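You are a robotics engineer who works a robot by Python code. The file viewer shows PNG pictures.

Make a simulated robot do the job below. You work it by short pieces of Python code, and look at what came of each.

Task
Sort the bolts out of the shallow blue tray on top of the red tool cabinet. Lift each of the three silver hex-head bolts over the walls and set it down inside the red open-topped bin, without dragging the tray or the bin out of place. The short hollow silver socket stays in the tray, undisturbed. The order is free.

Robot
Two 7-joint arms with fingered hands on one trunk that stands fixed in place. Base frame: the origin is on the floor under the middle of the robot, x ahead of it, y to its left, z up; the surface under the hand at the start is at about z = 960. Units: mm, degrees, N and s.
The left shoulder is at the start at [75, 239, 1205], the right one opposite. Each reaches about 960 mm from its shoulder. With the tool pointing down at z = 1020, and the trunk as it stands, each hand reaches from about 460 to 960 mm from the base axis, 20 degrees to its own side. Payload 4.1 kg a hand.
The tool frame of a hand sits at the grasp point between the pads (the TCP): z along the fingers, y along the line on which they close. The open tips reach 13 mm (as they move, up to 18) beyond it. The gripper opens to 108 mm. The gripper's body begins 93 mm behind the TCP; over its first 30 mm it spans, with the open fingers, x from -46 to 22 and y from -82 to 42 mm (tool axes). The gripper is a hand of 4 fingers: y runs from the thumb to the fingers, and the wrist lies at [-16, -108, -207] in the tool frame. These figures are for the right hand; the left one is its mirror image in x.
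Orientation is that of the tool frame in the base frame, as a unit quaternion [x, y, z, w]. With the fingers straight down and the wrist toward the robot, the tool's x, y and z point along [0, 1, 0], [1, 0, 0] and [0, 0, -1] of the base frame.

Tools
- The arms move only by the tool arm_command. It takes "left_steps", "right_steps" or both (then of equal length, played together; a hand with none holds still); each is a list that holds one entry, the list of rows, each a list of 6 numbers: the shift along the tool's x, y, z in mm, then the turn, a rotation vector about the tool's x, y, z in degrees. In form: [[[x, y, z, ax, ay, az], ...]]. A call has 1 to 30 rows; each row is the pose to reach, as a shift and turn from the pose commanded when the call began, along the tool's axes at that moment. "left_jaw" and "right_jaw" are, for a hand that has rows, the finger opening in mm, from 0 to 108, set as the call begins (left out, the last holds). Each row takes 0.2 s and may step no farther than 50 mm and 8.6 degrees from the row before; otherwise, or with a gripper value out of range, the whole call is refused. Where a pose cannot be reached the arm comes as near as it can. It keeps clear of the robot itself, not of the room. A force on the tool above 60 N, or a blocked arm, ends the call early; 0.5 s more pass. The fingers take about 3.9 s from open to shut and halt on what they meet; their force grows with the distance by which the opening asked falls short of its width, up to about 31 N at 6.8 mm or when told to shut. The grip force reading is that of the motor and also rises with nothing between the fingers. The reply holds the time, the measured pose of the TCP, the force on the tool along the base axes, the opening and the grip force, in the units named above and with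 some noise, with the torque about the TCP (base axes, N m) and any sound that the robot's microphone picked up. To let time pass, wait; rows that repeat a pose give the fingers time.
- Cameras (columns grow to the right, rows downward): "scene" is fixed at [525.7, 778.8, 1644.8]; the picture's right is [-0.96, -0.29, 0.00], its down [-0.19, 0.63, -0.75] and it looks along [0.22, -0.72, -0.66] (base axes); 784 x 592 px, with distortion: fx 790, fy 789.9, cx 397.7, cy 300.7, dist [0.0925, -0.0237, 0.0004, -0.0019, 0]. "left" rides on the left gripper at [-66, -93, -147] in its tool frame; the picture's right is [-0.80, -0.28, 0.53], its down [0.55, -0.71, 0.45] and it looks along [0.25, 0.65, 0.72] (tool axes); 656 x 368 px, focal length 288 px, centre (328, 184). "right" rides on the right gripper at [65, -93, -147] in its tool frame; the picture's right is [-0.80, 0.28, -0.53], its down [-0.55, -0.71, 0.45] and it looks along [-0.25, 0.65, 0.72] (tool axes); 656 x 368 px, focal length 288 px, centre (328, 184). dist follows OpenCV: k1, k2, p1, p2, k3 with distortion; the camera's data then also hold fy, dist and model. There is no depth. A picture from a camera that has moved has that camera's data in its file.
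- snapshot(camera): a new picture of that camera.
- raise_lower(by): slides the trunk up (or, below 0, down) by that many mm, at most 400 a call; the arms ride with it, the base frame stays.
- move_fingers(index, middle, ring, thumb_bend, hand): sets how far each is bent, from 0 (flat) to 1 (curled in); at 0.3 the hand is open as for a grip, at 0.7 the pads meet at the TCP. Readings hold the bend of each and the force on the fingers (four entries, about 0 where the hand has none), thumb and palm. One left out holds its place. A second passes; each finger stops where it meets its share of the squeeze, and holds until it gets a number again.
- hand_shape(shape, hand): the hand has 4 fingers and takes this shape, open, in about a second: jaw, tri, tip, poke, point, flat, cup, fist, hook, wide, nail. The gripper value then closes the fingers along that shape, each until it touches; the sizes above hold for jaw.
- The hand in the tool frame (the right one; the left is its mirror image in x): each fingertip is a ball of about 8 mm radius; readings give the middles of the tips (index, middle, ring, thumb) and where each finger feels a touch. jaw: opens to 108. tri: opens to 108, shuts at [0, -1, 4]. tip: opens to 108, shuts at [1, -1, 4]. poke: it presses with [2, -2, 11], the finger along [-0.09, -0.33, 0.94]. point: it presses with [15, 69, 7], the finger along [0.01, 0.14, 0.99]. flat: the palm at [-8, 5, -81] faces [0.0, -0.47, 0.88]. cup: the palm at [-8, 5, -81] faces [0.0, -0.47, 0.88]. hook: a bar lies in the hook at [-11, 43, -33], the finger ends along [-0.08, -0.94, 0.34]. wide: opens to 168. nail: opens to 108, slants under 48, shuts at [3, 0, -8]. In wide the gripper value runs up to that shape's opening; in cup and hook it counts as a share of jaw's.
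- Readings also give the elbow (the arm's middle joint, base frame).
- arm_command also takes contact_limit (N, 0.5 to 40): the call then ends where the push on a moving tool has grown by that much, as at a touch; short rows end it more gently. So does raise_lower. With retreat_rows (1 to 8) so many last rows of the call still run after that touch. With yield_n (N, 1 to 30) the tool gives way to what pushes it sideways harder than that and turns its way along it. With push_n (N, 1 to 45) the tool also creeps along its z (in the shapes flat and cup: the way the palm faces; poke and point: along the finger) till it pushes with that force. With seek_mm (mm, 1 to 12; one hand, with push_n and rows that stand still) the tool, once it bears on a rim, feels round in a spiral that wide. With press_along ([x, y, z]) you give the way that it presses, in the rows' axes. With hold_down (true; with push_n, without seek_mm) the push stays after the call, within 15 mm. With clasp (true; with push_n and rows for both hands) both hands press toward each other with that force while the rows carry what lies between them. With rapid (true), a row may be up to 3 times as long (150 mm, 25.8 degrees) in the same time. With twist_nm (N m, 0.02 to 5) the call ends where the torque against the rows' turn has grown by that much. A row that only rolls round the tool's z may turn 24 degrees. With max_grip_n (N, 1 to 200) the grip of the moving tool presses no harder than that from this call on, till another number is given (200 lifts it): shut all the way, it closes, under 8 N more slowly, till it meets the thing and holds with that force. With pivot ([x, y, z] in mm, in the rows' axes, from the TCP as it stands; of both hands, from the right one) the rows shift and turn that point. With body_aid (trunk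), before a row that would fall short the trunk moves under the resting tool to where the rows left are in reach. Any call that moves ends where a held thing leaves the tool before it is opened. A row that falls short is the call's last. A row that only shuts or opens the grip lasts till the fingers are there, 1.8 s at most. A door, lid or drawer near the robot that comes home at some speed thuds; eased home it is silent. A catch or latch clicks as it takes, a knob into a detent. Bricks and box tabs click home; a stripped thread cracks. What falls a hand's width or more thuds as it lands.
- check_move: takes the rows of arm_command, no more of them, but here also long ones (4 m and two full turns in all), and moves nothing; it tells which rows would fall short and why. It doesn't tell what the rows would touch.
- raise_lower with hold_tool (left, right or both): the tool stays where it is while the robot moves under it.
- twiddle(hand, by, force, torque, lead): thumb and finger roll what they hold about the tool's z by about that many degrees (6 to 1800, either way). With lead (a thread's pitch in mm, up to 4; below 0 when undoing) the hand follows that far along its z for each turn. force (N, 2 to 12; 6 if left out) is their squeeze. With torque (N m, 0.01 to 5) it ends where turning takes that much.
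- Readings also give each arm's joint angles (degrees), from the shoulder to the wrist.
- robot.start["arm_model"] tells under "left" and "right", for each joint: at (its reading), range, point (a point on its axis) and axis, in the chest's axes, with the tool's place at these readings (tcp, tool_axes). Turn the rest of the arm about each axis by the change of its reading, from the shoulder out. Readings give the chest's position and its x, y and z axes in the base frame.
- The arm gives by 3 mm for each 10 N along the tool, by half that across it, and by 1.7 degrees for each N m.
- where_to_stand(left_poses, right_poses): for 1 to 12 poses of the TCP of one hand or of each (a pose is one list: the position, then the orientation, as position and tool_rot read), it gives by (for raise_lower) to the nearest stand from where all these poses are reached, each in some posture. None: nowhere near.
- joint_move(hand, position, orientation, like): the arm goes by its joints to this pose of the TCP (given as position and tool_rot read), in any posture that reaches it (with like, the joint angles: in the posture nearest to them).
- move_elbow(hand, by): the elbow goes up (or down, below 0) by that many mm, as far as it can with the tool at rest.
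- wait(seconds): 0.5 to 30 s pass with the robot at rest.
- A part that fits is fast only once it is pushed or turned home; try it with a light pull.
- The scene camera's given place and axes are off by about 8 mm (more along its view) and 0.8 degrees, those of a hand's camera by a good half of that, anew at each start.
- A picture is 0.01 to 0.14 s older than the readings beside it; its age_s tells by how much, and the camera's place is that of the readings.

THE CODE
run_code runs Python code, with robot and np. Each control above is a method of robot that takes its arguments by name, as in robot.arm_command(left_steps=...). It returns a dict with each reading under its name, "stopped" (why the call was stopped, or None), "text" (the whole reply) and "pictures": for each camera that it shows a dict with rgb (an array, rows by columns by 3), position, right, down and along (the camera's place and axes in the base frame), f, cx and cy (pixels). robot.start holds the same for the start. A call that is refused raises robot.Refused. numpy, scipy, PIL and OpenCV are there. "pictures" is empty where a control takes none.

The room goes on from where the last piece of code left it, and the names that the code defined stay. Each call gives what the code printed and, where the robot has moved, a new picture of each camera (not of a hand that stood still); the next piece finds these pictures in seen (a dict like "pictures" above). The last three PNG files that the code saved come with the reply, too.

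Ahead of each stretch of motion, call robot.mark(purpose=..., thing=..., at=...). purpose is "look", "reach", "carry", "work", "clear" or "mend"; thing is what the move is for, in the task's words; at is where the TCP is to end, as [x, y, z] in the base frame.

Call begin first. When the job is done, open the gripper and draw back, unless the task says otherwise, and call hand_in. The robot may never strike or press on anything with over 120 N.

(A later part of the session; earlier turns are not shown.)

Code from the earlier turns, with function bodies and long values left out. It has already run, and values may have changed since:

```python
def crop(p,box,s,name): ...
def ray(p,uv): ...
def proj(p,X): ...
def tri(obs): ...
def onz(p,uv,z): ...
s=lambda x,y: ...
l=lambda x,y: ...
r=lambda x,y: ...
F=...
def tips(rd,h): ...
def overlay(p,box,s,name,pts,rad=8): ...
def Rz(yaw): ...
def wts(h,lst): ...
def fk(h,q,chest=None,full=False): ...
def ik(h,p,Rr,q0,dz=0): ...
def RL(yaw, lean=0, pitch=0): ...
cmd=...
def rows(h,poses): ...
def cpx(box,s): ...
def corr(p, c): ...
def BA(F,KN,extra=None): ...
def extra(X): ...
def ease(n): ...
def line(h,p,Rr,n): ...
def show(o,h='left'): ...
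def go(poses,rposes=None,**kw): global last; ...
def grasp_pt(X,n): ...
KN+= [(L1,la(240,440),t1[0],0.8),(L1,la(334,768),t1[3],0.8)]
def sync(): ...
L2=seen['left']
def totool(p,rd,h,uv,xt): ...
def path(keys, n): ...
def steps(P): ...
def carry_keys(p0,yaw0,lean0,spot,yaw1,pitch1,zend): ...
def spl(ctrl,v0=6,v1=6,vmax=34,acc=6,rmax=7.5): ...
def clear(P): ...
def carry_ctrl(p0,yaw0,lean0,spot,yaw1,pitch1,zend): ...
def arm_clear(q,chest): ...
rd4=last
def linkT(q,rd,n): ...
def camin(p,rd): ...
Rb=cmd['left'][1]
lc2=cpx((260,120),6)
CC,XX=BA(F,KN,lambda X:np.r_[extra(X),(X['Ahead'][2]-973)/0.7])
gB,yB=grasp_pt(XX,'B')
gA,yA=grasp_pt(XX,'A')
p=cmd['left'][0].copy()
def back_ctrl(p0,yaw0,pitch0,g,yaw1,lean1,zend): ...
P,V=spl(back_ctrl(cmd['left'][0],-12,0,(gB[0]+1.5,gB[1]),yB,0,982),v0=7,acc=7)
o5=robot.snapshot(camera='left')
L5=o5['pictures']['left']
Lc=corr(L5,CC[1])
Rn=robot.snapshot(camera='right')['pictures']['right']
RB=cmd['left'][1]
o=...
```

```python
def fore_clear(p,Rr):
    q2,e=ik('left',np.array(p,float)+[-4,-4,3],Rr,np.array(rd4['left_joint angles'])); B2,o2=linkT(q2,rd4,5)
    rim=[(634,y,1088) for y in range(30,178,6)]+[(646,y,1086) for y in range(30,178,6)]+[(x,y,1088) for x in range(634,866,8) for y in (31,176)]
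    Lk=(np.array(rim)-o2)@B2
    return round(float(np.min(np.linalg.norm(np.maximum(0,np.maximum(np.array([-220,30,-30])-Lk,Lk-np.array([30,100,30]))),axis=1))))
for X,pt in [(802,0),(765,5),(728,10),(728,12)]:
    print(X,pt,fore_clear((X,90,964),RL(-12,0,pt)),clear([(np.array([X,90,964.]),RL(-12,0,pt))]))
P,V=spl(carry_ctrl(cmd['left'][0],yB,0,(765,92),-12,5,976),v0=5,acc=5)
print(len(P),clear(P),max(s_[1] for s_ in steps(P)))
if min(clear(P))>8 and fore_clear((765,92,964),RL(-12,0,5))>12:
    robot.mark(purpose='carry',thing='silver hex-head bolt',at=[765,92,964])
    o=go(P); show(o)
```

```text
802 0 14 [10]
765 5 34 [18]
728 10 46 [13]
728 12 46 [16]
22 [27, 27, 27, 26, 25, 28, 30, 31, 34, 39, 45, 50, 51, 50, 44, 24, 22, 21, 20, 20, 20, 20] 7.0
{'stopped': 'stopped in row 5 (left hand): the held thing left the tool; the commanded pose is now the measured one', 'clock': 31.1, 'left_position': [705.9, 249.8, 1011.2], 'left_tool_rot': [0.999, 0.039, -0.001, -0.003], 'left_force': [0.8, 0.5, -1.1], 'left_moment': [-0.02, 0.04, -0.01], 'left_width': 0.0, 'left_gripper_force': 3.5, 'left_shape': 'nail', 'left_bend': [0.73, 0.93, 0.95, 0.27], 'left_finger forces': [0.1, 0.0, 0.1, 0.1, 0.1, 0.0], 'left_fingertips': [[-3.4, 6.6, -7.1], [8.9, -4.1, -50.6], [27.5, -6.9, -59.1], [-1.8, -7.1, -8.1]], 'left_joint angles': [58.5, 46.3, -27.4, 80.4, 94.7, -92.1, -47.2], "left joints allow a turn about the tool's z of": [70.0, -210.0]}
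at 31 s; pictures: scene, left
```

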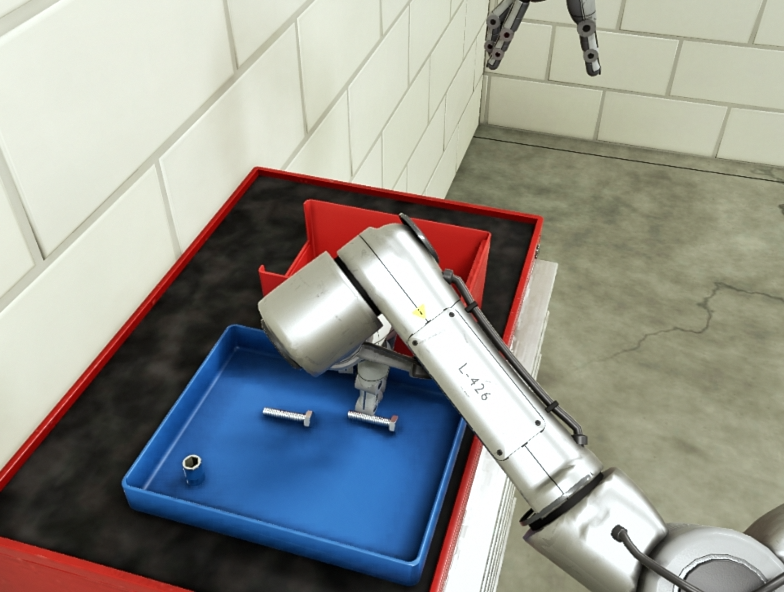

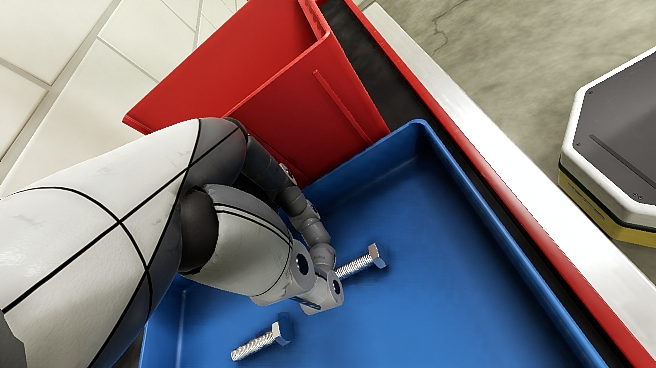

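```python
L6=seen['left']; S6=seen['scene']; rd6=last
overlay(corr(L6,CC[1]),(220,200,420,368),6,'a.png',[XX['Bhead'],XX['Btip'],gB,XX['Ahead'],XX['Atip'],gA],rad=5)
overlay(corr(S6,CC[0]),(250,385,410,450),8,'b.png',[XX['Bhead'],XX['Btip'],gB,XX['Ahead'],XX['Atip'],gA],rad=5)
print(last['text'])
```

```text
clock: 31.1
left_position: [705.9, 249.8, 1011.2]
left_tool_rot: [0.999, 0.039, -0.001, -0.003]
left_force: [0.8, 0.5, -1.1]
left_moment: [-0.02, 0.04, -0.01]
left_width: 0.0
left_gripper_force: 3.5
left_shape: nail
left_bend: [0.73, 0.93, 0.95, 0.27]
left_finger forces: [0.1, 0.0, 0.1, 0.1, 0.1, 0.0]
left_fingertips: [[-3.4, 6.6, -7.1], [8.9, -4.1, -50.6], [27.5, -6.9, -59.1], [-1.8, -7.1, -8.1]]
left_joint angles: [58.5, 46.3, -27.4, 80.4, 94.7, -92.1, -47.2]
left_elbow: [396.3, 446.5, 1118.5]
right_position: [621.2, -170.9, 1207.7]
right_tool_rot: [0.707, 0.707, -0.001, 0.0]
right_force: [0.7, -0.3, -0.5]
right_moment: [0.0, 0.0, -0.03]
right_width: 107.7
right_gripper_force: 0.0
right_shape: jaw
right_bend: [0.3, 0.3, 0.3, 0.3]
right_finger forces: [0.0, 0.1, 0.1, 0.0, 0.0, 0.0]
right_fingertips: [[10.0, 61.2, 4.1], [-9.8, 62.3, 4.9], [-27.3, 61.3, -0.2], [-7.9, -61.2, 2.3]]
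right_joint angles: [91.2, 64.3, -55.3, 100.1, -103.4, 89.7, -125.2]
right_elbow: [373.4, -473.3, 1327.8]
left joints allow a turn about the tool's z of: [70.0, -210.0]
trunk travel left (down, up): [-712.0, 228.0]
chest position: [5.6, 1.5, 1204.7]
chest axes: [[1.0, 0.0, -0.0048], [0.0, 1.0, -0.0002], [0.0048, 0.0002, 1.0]]
stopped in row 5 (left hand): the held thing left the tool; the commanded pose is now the measured one
at 31 s; pictures: a.png, b.png
```

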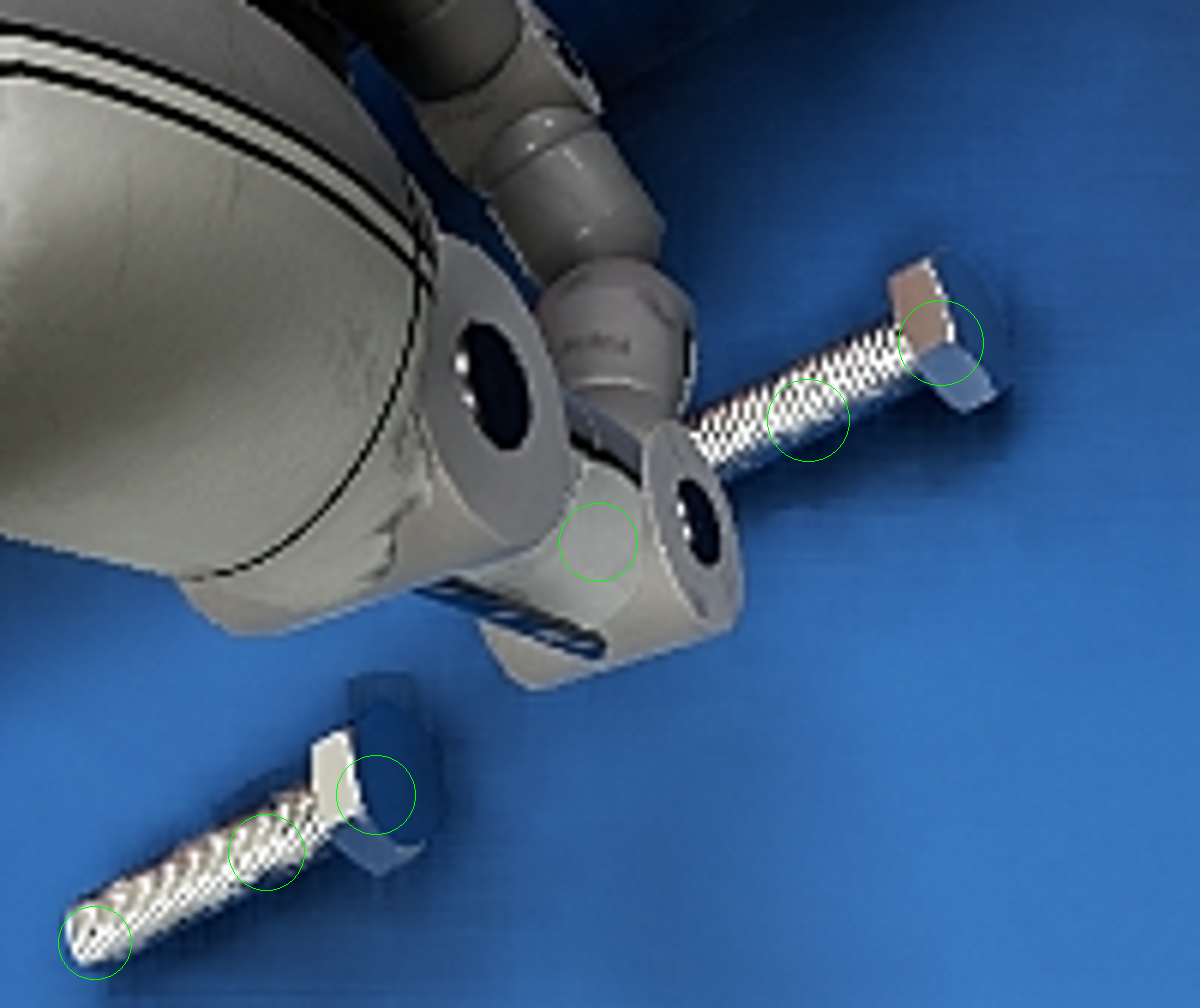

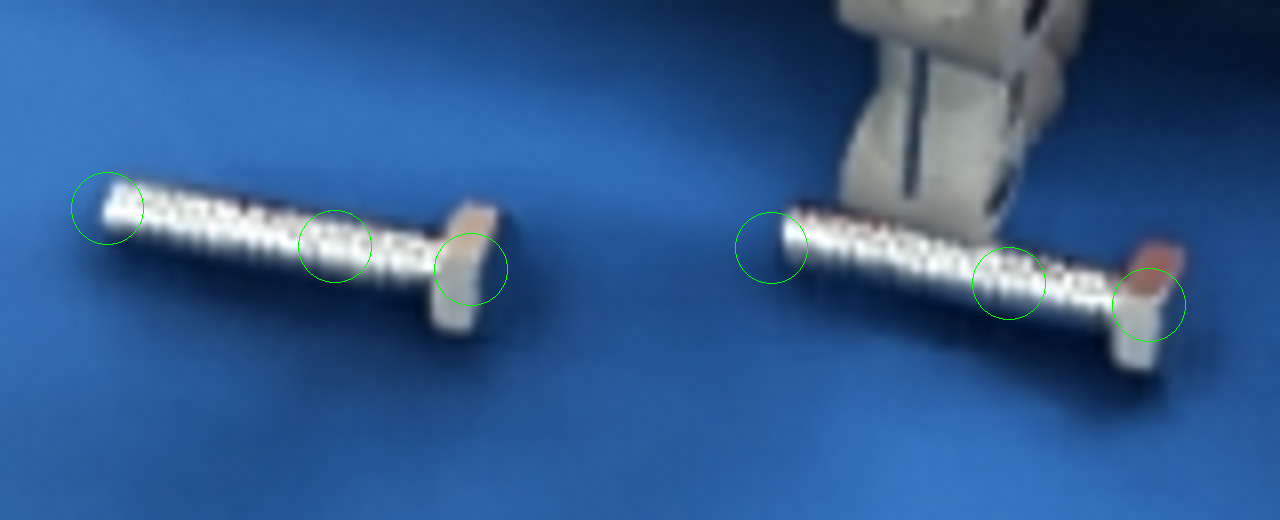

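```python
RB=RL(-91,0,-2.5)
robot.mark(purpose='mend',thing='silver hex-head bolt',at=[704.8,251.6,964.3])
p0=cmd['left'][0]
P=line('left',(705.0,253.0,967),RB,7)
o=go(P,left_jaw=24); show(o)
dp=np.array([704.8,251.6,965.3])-np.array(o['left_position'])
o=go([(cmd['left'][0]+dp,RB)]*4,push_n=3); show(o)
```

```text
{'stopped': None, 'clock': 32.9, 'left_position': [705.8, 253.2, 967.8], 'left_tool_rot': [1.0, -0.009, -0.001, 0.019], 'left_force': [-0.7, 1.2, -0.1], 'left_moment': [-0.02, 0.01, 0.01], 'left_width': 23.0, 'left_gripper_force': 0.1, 'left_shape': 'nail', 'left_bend': [0.7, 0.93, 0.95, 0.29], 'left_finger forces': [0.1, 0.0, 0.1, 0.0, 0.0, 0.0], 'left_fingertips': [[-2.3, 19.7, -6.0], [8.9, -4.1, -50.6], [27.5, -6.9, -59.1], [-0.1, -19.5, -9.1]], 'left_joint angles': [55.9, 44.3, -27.2, 75.9, 96.0, -92.1, -57.1], "left joints allow a turn about the tool's z of": [110.0, -140.0]}
{'stopped': None, 'clock': 33.8, 'left_position': [706.1, 252.7, 964.3], 'left_tool_rot': [1.0, -0.01, 0.0, 0.023], 'left_force': [-0.5, 0.9, 2.8], 'left_mean force': [0.59, 1.04, 3.68], 'left_moment': [-0.02, 0.07, 0.05], 'left_width': 24.6, 'left_gripper_force': 0.1, 'left_shape': 'nail', 'left_bend': [0.7, 0.93, 0.95, 0.3], 'left_finger forces': [0.1, 0.0, 0.1, 0.1, 2.7, 0.0], 'left_fingertips': [[-2.2, 20.0, -6.9], [8.9, -4.1, -50.6], [27.5, -6.9, -59.1], [-0.1, -19.5, -9.1]], 'left_touch': [None, None, None, [-4.8, -16.5, 0.1]], 'left_joint angles': [55.6, 44.2, -27.1, 76.0, 96.0, -91.8, -57.3], "left joints allow a turn about the tool's z of": [110.0, -140.0]}
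at 34 s; pictures: scene, left
```

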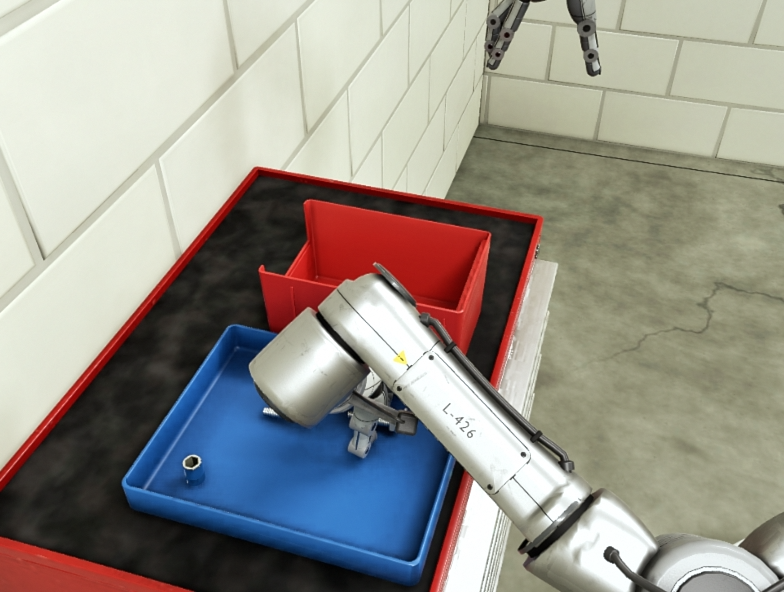

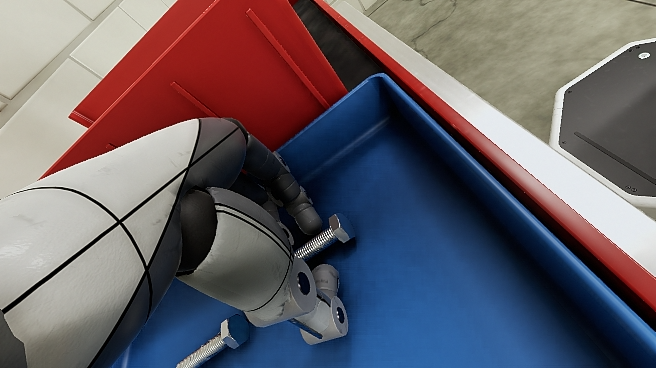

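```python
o=go([(cmd['left'][0]+[-1,-1,0],RB)]*3,push_n=3,left_jaw=0,max_grip_n=5); show(o)
L7=robot.snapshot(camera='left')['pictures']['left']
overlay(corr(L7,CC[1]),(230,130,380,330),6,'a.png',list(tips(last,'left')[[0,3]]),rad=8)
```

```text
{'stopped': None, 'clock': 34.9, 'left_position': [704.0, 247.9, 965.3], 'left_tool_rot': [1.0, -0.01, 0.0, 0.023], 'left_force': [-0.1, -1.2, 4.3], 'left_mean force': [0.2, -0.93, 2.64], 'left_moment': [-0.02, 0.04, 0.03], 'left_width': 5.5, 'left_gripper_force': 5.3, 'left_shape': 'nail', 'left_bend': [0.73, 0.93, 0.95, 0.3], 'left_finger forces': [6.4, 0.0, 0.0, 0.0, 2.1, 0.1], 'left_fingertips': [[-3.2, 11.0, -7.2], [8.9, -4.1, -50.6], [27.5, -6.9, -59.1], [-1.6, -11.6, -8.9]], 'left_touch': [[-4.5, 7.6, -0.5], None, None, [-1.9, -5.2, -8.0]], 'left_joint angles': [55.3, 44.2, -27.0, 76.6, 96.1, -91.7, -56.8], "left joints allow a turn about the tool's z of": [110.0, -140.0]}
at 35 s; pictures: scene, left, a.png
```

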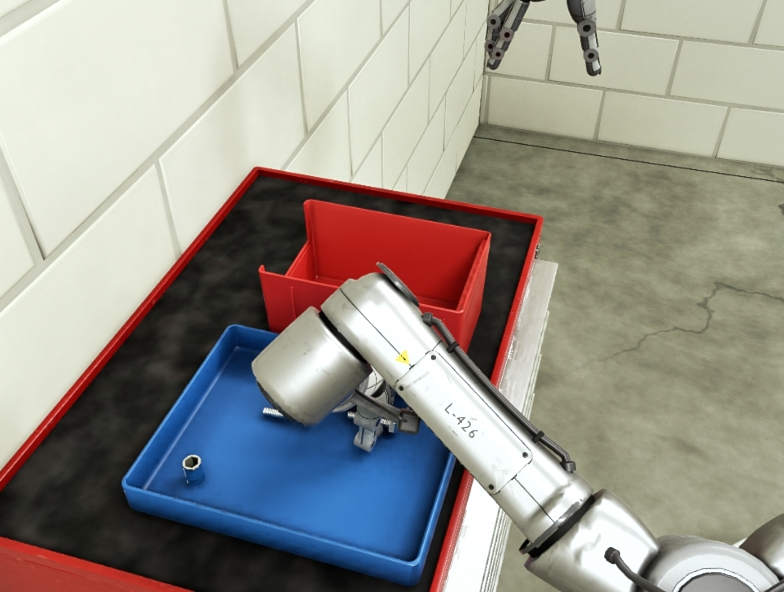

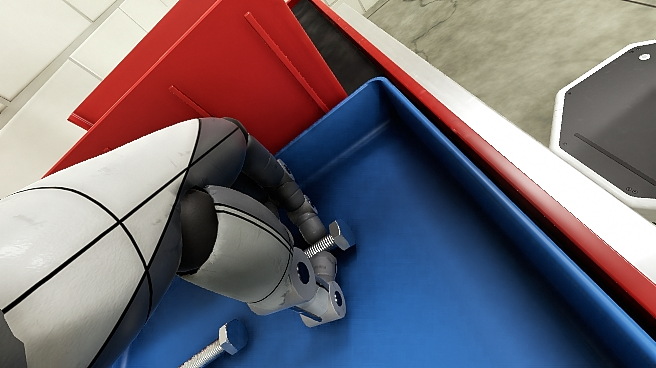

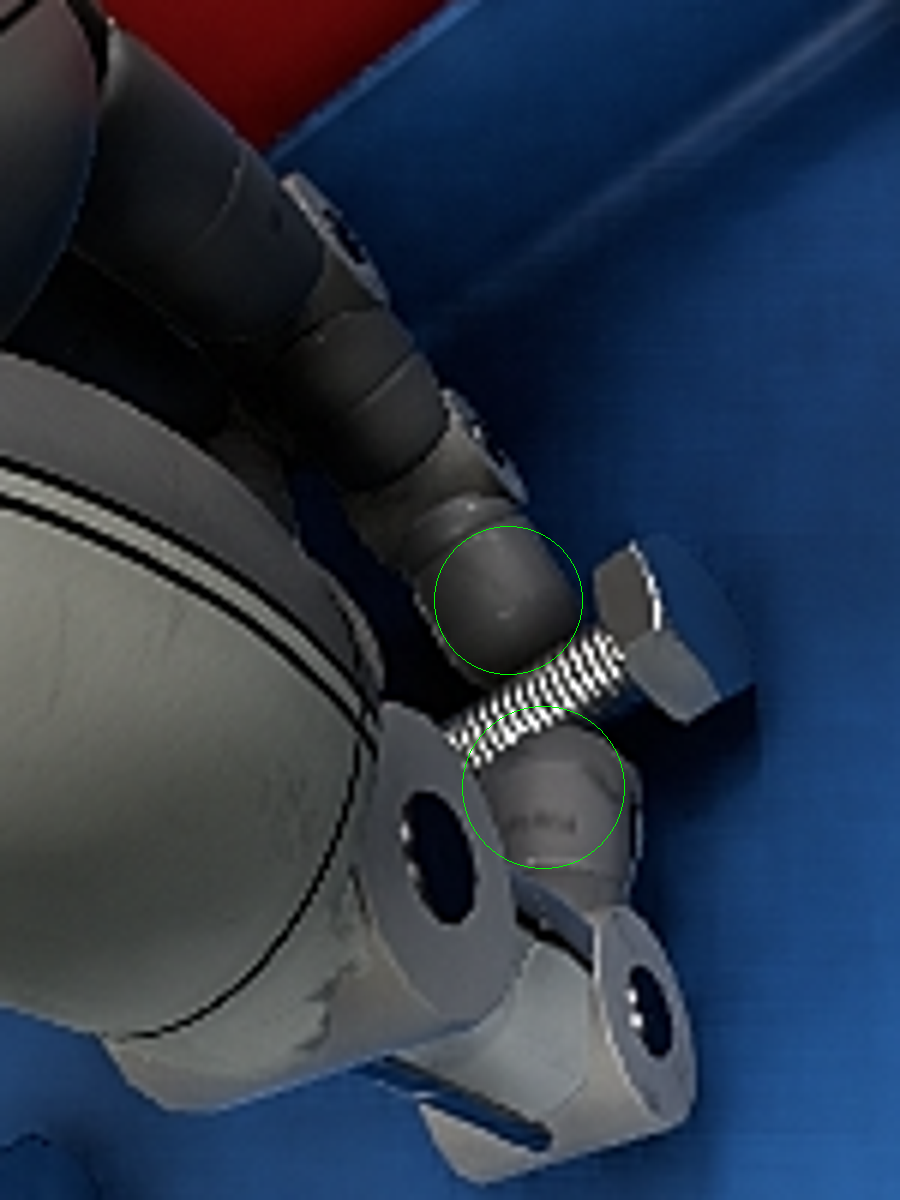

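```python
robot.mark(purpose='carry',thing='silver hex-head bolt',at=[765,92,964])
p=cmd['left'][0].copy()
o=go([(p+[0,0,z],RB) for z in (0.5,2,5,11,18,25)],max_grip_n=7); show(o)
L8=robot.snapshot(camera='left')['pictures']['left']
overlay(corr(L8,CC[1]),(230,130,380,330),6,'a.png',list(tips(last,'left')[[0,3]]),rad=8)
```

```text
{'stopped': None, 'clock': 36.6, 'left_position': [703.4, 248.0, 989.4], 'left_tool_rot': [1.0, -0.009, -0.001, 0.023], 'left_force': [-0.6, -0.5, 0.4], 'left_moment': [0.04, 0.02, 0.02], 'left_width': 5.3, 'left_gripper_force': 7.1, 'left_shape': 'nail', 'left_bend': [0.73, 1.0, 1.0, 0.3], 'left_finger forces': [5.2, 0.0, 0.0, 0.0, 5.1, 0.1], 'left_fingertips': [[-3.1, 10.2, -6.6], [8.9, -2.8, -62.7], [27.4, -4.1, -71.3], [-1.4, -11.0, -9.3]], 'left_touch': [[-2.7, 5.3, -7.1], None, None, [-1.9, -4.6, -8.2]], 'left_joint angles': [57.0, 44.8, -26.3, 77.3, 96.9, -93.1, -55.0], "left joints allow a turn about the tool's z of": [110.0, -250.0]}
at 37 s; pictures: scene, left, a.png
```

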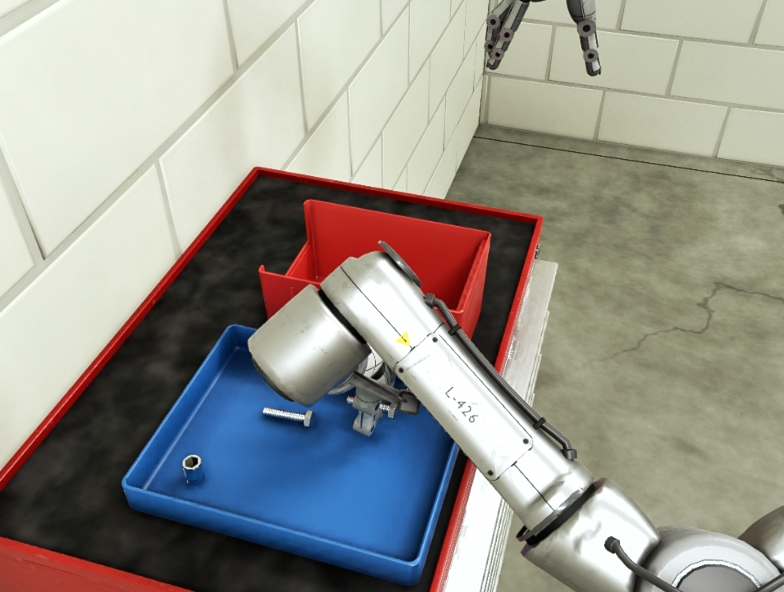

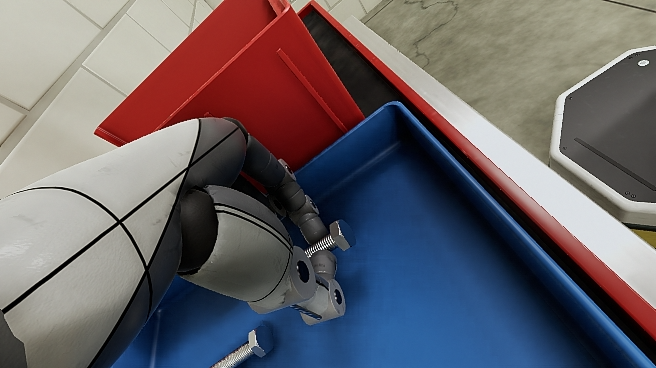

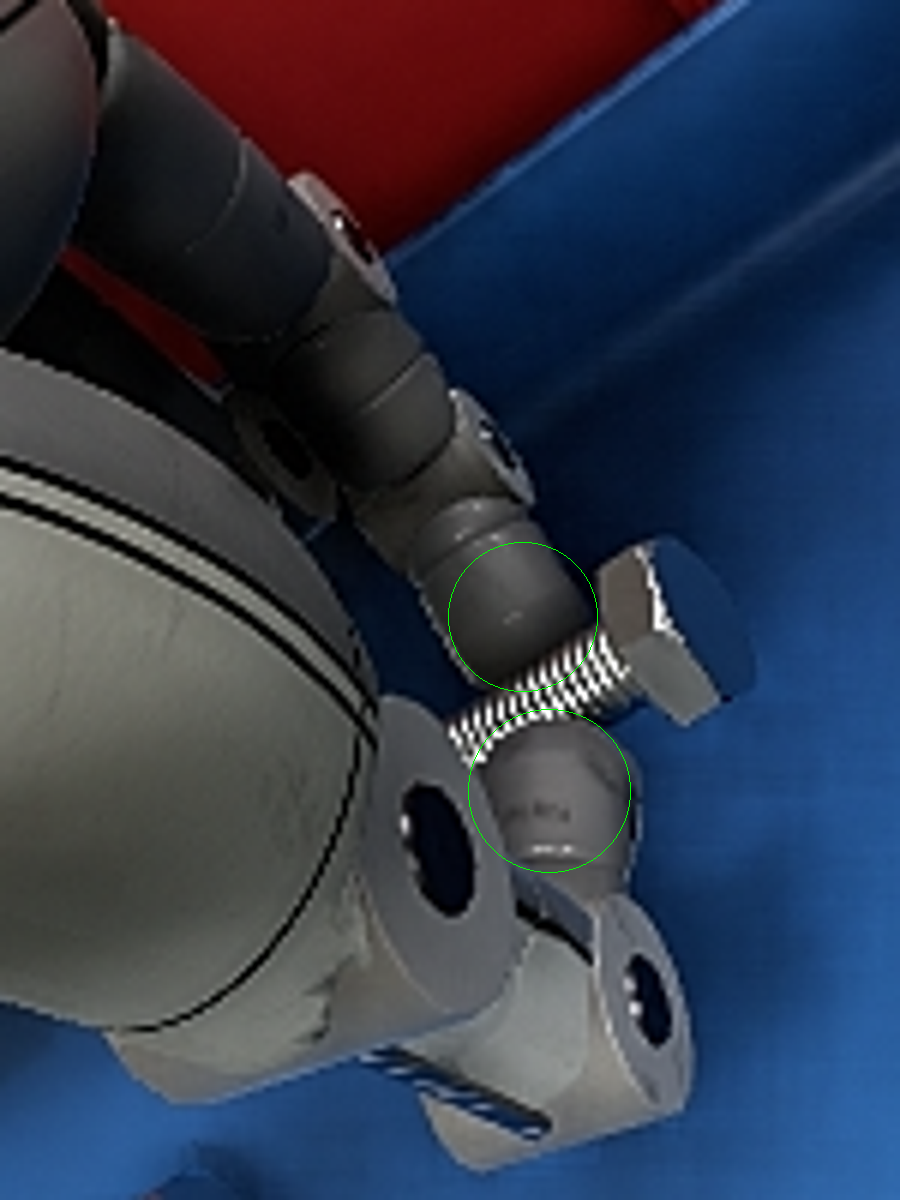

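```python
def carry_ctrl(p0,yaw0,lean0,pitch0,spot,yaw1,pitch1,zend):
    x,y,z=p0; X,Y=spot; mix=lambda a,b,u:a+(b-a)*u
    return [(x,y,z,yaw0,lean0,pitch0),(x,y,1035,yaw0,lean0,pitch0),(mix(x,X,.1),max(y-35,248),1135,mix(yaw0,yaw1,.3),lean0,pitch0),(X,Y+10,1150,mix(yaw0,yaw1,.92),0,pitch1),(X,Y,1095,yaw1,0,pitch1),(X,Y,zend,yaw1,0,pitch1)]
P,V=spl(carry_ctrl(cmd['left'][0],-91,0,-2.5,(765,92),-12,4,978),v0=4,v1=4,acc=4,vmax=28,rmax=6.5)
print(len(P),clear(P),max(s_[1] for s_ in steps(P)),clear([(np.array([765,92,963.]),RL(-12,0,4))]))
if min(clear(P))>8:
    o=go(P); show(o)
    if not o['stopped']:
        Rb=cmd['left'][1]
        o=go([(np.array([765,92,z],float),Rb) for z in (974,970.5,968,966,964.5,963,961.5,960.5)],contact_limit=2); show(o)
Rn=robot.snapshot(camera='right')['pictures']['right']; crop(Rn,(0,0,250,180),5,'b.png')
```

```text
25 [26, 26, 26, 25, 25, 29, 31, 32, 33, 36, 41, 46, 49, 51, 50, 50, 41, 25, 22, 21, 21, 20, 20, 20, 20] 6.1 [15]
{'stopped': None, 'clock': 42.1, 'left_position': [765.3, 92.8, 976.6], 'left_tool_rot': [0.778, 0.627, -0.021, -0.027], 'left_force': [-0.5, 0.4, -1.2], 'left_moment': [0.02, 0.02, 0.02], 'left_width': 5.3, 'left_gripper_force': 6.4, 'left_shape': 'nail', 'left_bend': [0.73, 1.0, 1.0, 0.3], 'left_finger forces': [5.2, 0.0, 0.0, 0.0, 5.2, 0.0], 'left_fingertips': [[-3.1, 10.2, -6.6], [8.9, -2.8, -62.7], [27.4, -4.1, -71.3], [-1.4, -11.0, -9.3]], 'left_touch': [[-2.5, 4.8, -7.5], None, None, [-1.7, -4.9, -8.3]], 'left_joint angles': [62.4, 31.9, -47.8, 88.9, 44.3, -82.0, 45.2], "left joints allow a turn about the tool's z of": [90.0, -100.0]}
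{'stopped': "stopped in row 6 (left hand): the force on the tool changed by as much as was asked; the commanded pose now lies on the row's line, as far along as the tool got", 'clock': 43.8, 'left_position': [764.2, 94.4, 965.1], 'left_tool_rot': [0.778, 0.627, -0.021, -0.027], 'left_force': [-0.2, 0.0, 0.6], 'left_moment': [-0.01, 0.03, 0.02], 'left_width': 5.5, 'left_gripper_force': 6.9, 'left_shape': 'nail', 'left_bend': [0.73, 1.0, 1.0, 0.3], 'left_finger forces': [6.8, 0.1, 0.0, 0.0, 5.7, 0.1], 'left_fingertips': [[-3.1, 10.2, -8.2], [8.9, -2.8, -62.7], [27.4, -4.1, -71.3], [-1.4, -11.0, -9.3]], 'left_touch': [[-3.8, 5.0, -5.9], None, None, [-1.2, -4.8, -8.1]], 'left_joint angles': [61.6, 31.8, -48.1, 88.6, 43.6, -81.1, 45.0], "left joints allow a turn about the tool's z of": [90.0, -100.0]}
at 44 s; pictures: scene, left, b.png
```

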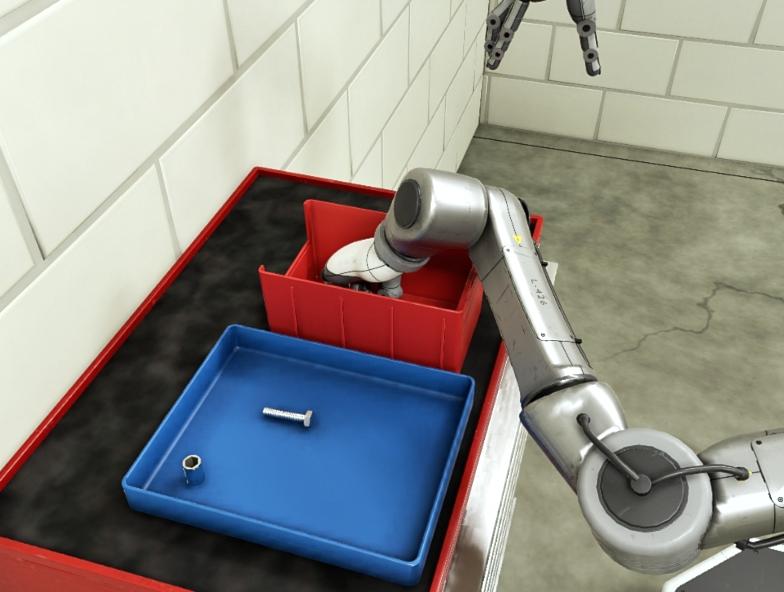

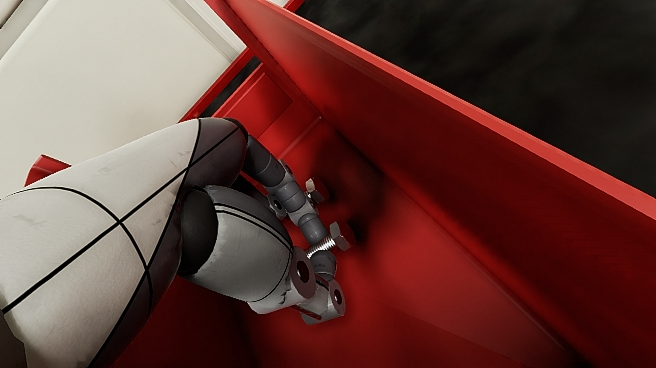

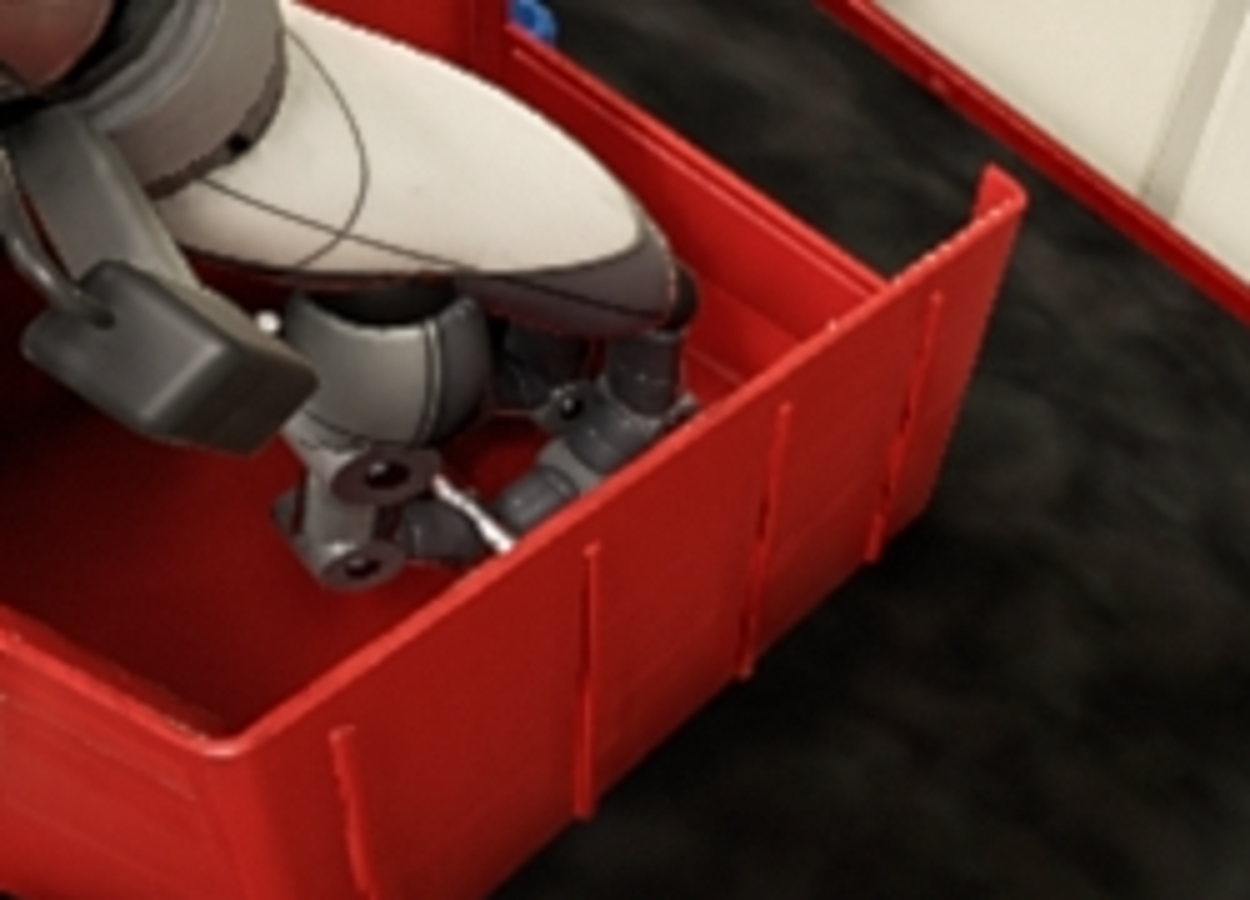

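```python
p=cmd['left'][0].copy(); cmd['left']=(p,Rb)
RA=RL(-82,2,-1.5)
print(ik('left',np.array([794,270,967.]),RA,np.array(rd6['left_joint angles'])))
robot.mark(purpose='clear',thing='silver hex-head bolt',at=[float(p[0]),float(p[1]),967.0])
o=go([(p+[0,0,.5],Rb),(p+[0,0,1.2],Rb),(p+[0,0,2],Rb)],left_jaw=21); show(o)
X,Y,Z=cmd['left'][0]
ctrl=[(X,Y,Z,-12,0,4),(X,Y,1085,-12,0,4),(X,Y+10,1145,-17,0,4),(778,252,1135,-60,2,-1.5),(796,273.5,1030,-82,2,-1.5),(797.5,273.5,980,-82,2,-1.5)]
P,V=spl(ctrl,v0=7,acc=7)
ck=robot.check_move(left_steps=[rows('left',P+[(np.array([798,273.5,963]),RA)])])['text'].split('\n')[0]
print(len(P),clear(P),max(s_[1] for s_ in steps(P)),ck)
if o['left_width']>17 and min(clear(P))>5 and ck.startswith('every'):
    robot.mark(purpose='reach',thing='silver hex-head bolt',at=[797.5,273.5,964.5])
    o=go(P); show(o)
    overlay(corr(robot.snapshot(camera='left')['pictures']['left'],CC[1]),(260,170,400,350),6,'a.png',[XX['Ahead'],XX['Atip'],gA],rad=5)
    Rn=robot.snapshot(camera='right')['pictures']['right']; crop(Rn,(0,0,250,180),4,'b.png')
```

```text
(array([ 69.59600787,  35.93800993, -31.18340364,  43.47394665,
        90.28693095, -87.73580589, -68.50634966]), np.float64(0.005597652406129938))
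{'stopped': None, 'clock': 45.9, 'left_position': [765.8, 93.8, 968.8], 'left_tool_rot': [0.778, 0.627, -0.021, -0.027], 'left_force': [0.1, 0.9, 0.4], 'left_moment': [0.03, -0.04, 0.0], 'left_width': 20.5, 'left_gripper_force': 0.1, 'left_shape': 'nail', 'left_bend': [0.7, 0.93, 0.95, 0.29], 'left_finger forces': [0.0, 0.0, 0.0, 0.0, 0.0, 0.1], 'left_fingertips': [[-2.2, 19.4, -6.2], [10.0, -4.1, -51.3], [27.0, -6.7, -60.1], [0.2, -18.5, -9.2]], 'left_joint angles': [61.8, 31.8, -47.9, 88.6, 43.7, -81.4, 45.0], "left joints allow a turn about the tool's z of": [90.0, -100.0]}
20 [20, 23, 23, 24, 26, 34, 43, 45, 46, 44, 39, 37, 39, 42, 44, 44, 48, 49, 50, 50] 6.7 every row is in reach
{'stopped': None, 'clock': 50.9, 'left_position': [796.9, 274.6, 979.5], 'left_tool_rot': [0.997, 0.07, 0.019, 0.01], 'left_force': [-0.4, 0.2, -0.6], 'left_moment': [-0.01, -0.01, 0.03], 'left_width': 20.0, 'left_gripper_force': 0.0, 'left_shape': 'nail', 'left_bend': [0.7, 0.93, 0.95, 0.29], 'left_finger forces': [0.0, 0.0, 0.0, 0.1, 0.0, 0.0], 'left_fingertips': [[-2.2, 19.4, -6.2], [10.0, -4.1, -51.3], [27.0, -6.7, -60.1], [0.2, -18.5, -9.2]], 'left_joint angles': [69.7, 37.1, -30.4, 45.4, 90.2, -88.8, -67.3], "left joints allow a turn about the tool's z of": [0.0, -190.0]}
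at 51 s; pictures: scene, left, a.png, b.png
```

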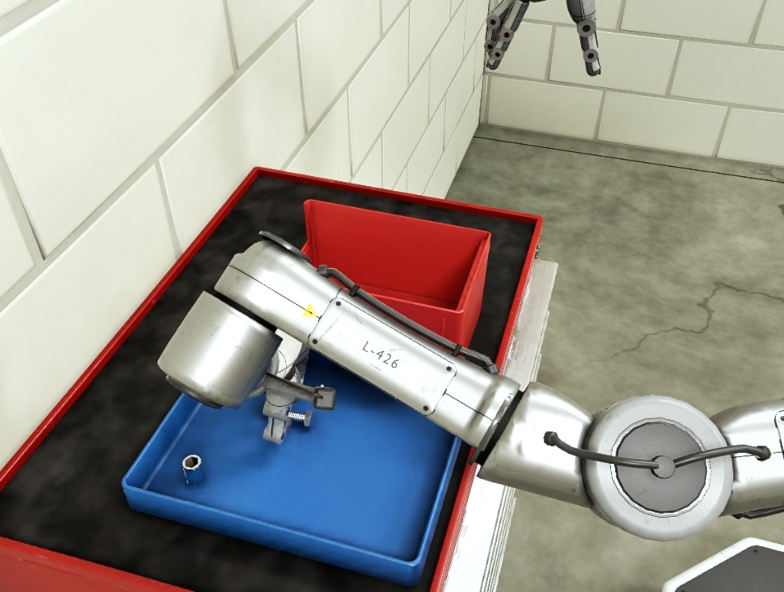

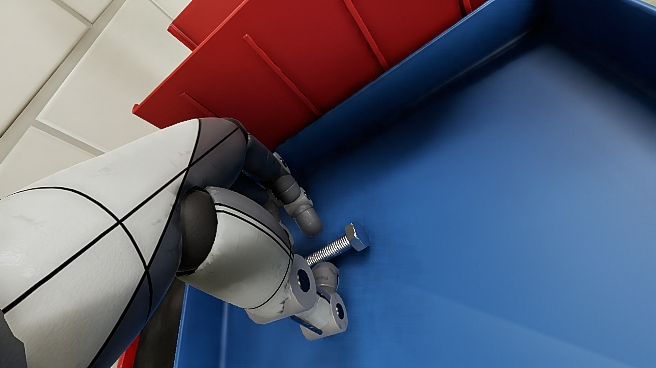

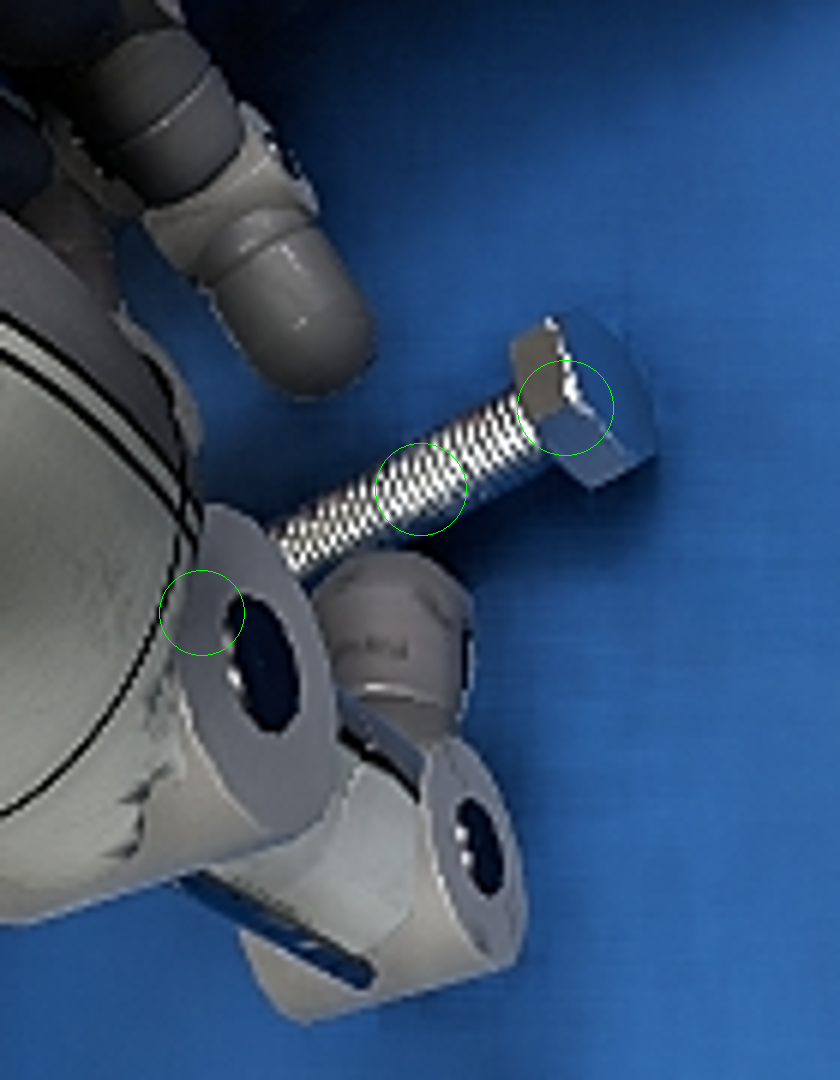

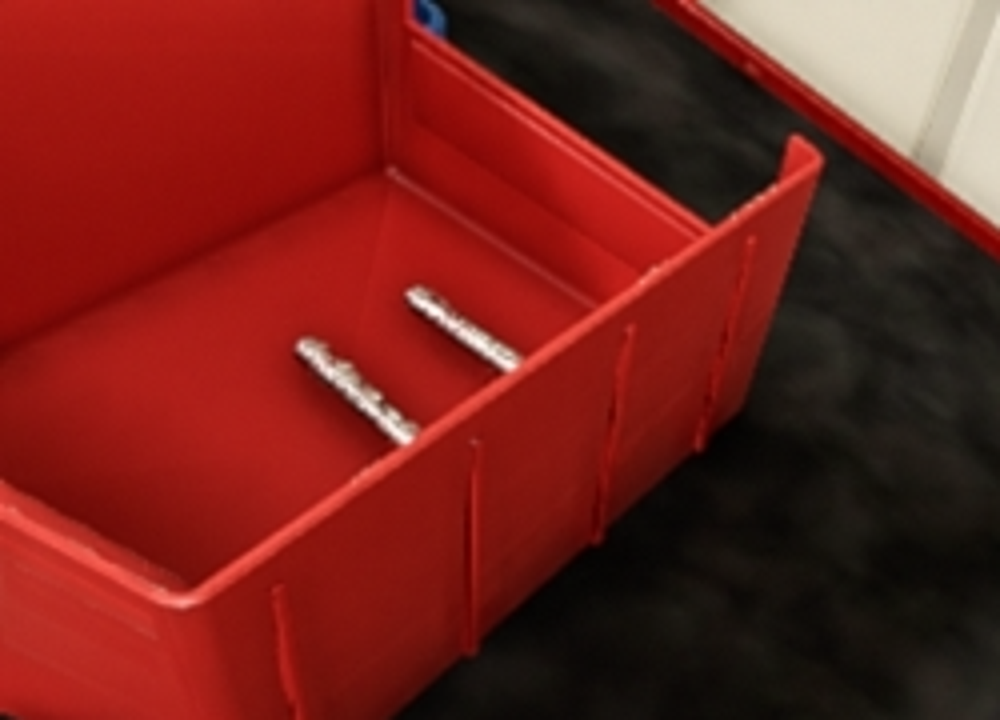

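```python
sync(); RA=RL(-83,1,-2.5)
robot.mark(purpose='reach',thing='silver hex-head bolt',at=[795.8,273.4,964.5])
o=go(line('left',(795.8,273.8,966.5),RA,4)); show(o)
dp=np.array([795.8,273.4,965.0])-np.array(o['left_position'])
o=go([(cmd['left'][0]+dp,RA)]*3,push_n=3); show(o)
if o['left_position'][2]<966.2 and max(o['left_finger forces'])>1:
    o=go([cmd['left']]*3,push_n=3,left_jaw=0,max_grip_n=5); show(o)
overlay(corr(robot.snapshot(camera='left')['pictures']['left'],CC[1]),(230,130,380,330),6,'a.png',list(tips(last,'left')[[0,3]]),rad=8)
```

```text
{'stopped': None, 'clock': 52.2, 'left_position': [797.2, 273.0, 967.6], 'left_tool_rot': [0.998, 0.06, 0.01, 0.023], 'left_force': [0.5, 0.2, -0.5], 'left_moment': [-0.01, -0.01, -0.01], 'left_width': 20.0, 'left_gripper_force': 0.1, 'left_shape': 'nail', 'left_bend': [0.7, 0.93, 0.95, 0.29], 'left_finger forces': [0.1, 0.0, 0.1, 0.1, 0.0, 0.1], 'left_fingertips': [[-2.2, 19.4, -6.2], [10.0, -4.1, -51.3], [27.0, -6.7, -60.1], [0.2, -18.5, -9.2]], 'left_joint angles': [71.0, 35.2, -30.2, 39.2, 90.9, -89.6, -71.7], "left joints allow a turn about the tool's z of": [0.0, -190.0]}
{'stopped': None, 'clock': 52.9, 'left_position': [796.0, 273.2, 964.3], 'left_tool_rot': [0.998, 0.06, 0.01, 0.023], 'left_force': [0.6, 0.0, 3.7], 'left_mean force': [1.52, 0.07, 3.86], 'left_moment': [0.0, 0.03, 0.0], 'left_width': 21.1, 'left_gripper_force': 0.1, 'left_shape': 'nail', 'left_bend': [0.7, 0.93, 0.95, 0.3], 'left_finger forces': [1.9, 0.1, 0.0, 0.0, 2.0, 0.0], 'left_fingertips': [[-2.2, 19.4, -6.2], [10.0, -4.1, -51.3], [27.0, -6.7, -60.1], [-0.7, -17.2, -8.6]], 'left_touch': [[-5.7, 15.3, 1.0], None, None, [-6.5, -14.3, -0.2]], 'left_joint angles': [70.4, 35.4, -30.1, 40.3, 90.9, -89.3, -71.2], "left joints allow a turn about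 the tool's z of": [0.0, -190.0]}
{'stopped': None, 'clock': 54.8, 'left_position': [795.5, 273.5, 964.9], 'left_tool_rot': [0.998, 0.06, 0.01, 0.023], 'left_force': [0.3, -0.6, 3.8], 'left_mean force': [0.13, -0.24, 2.98], 'left_moment': [0.05, 0.03, 0.01], 'left_width': 7.4, 'left_gripper_force': 4.6, 'left_shape': 'nail', 'left_bend': [0.73, 0.99, 1.0, 0.3], 'left_finger forces': [5.5, 0.1, 0.0, 0.0, 5.1, 0.0], 'left_fingertips': [[-3.4, 11.2, -8.2], [9.3, -4.0, -59.4], [27.4, -6.4, -68.7], [-1.2, -11.1, -9.1]], 'left_touch': [[-3.4, 5.4, -6.1], None, None, [-3.1, -5.1, -6.5]], 'left_joint angles': [70.4, 35.3, -30.0, 40.1, 90.9, -89.4, -71.3], "left joints allow a turn about the tool's z of": [0.0, -190.0]}
at 55 s; pictures: scene, left, a.png
```

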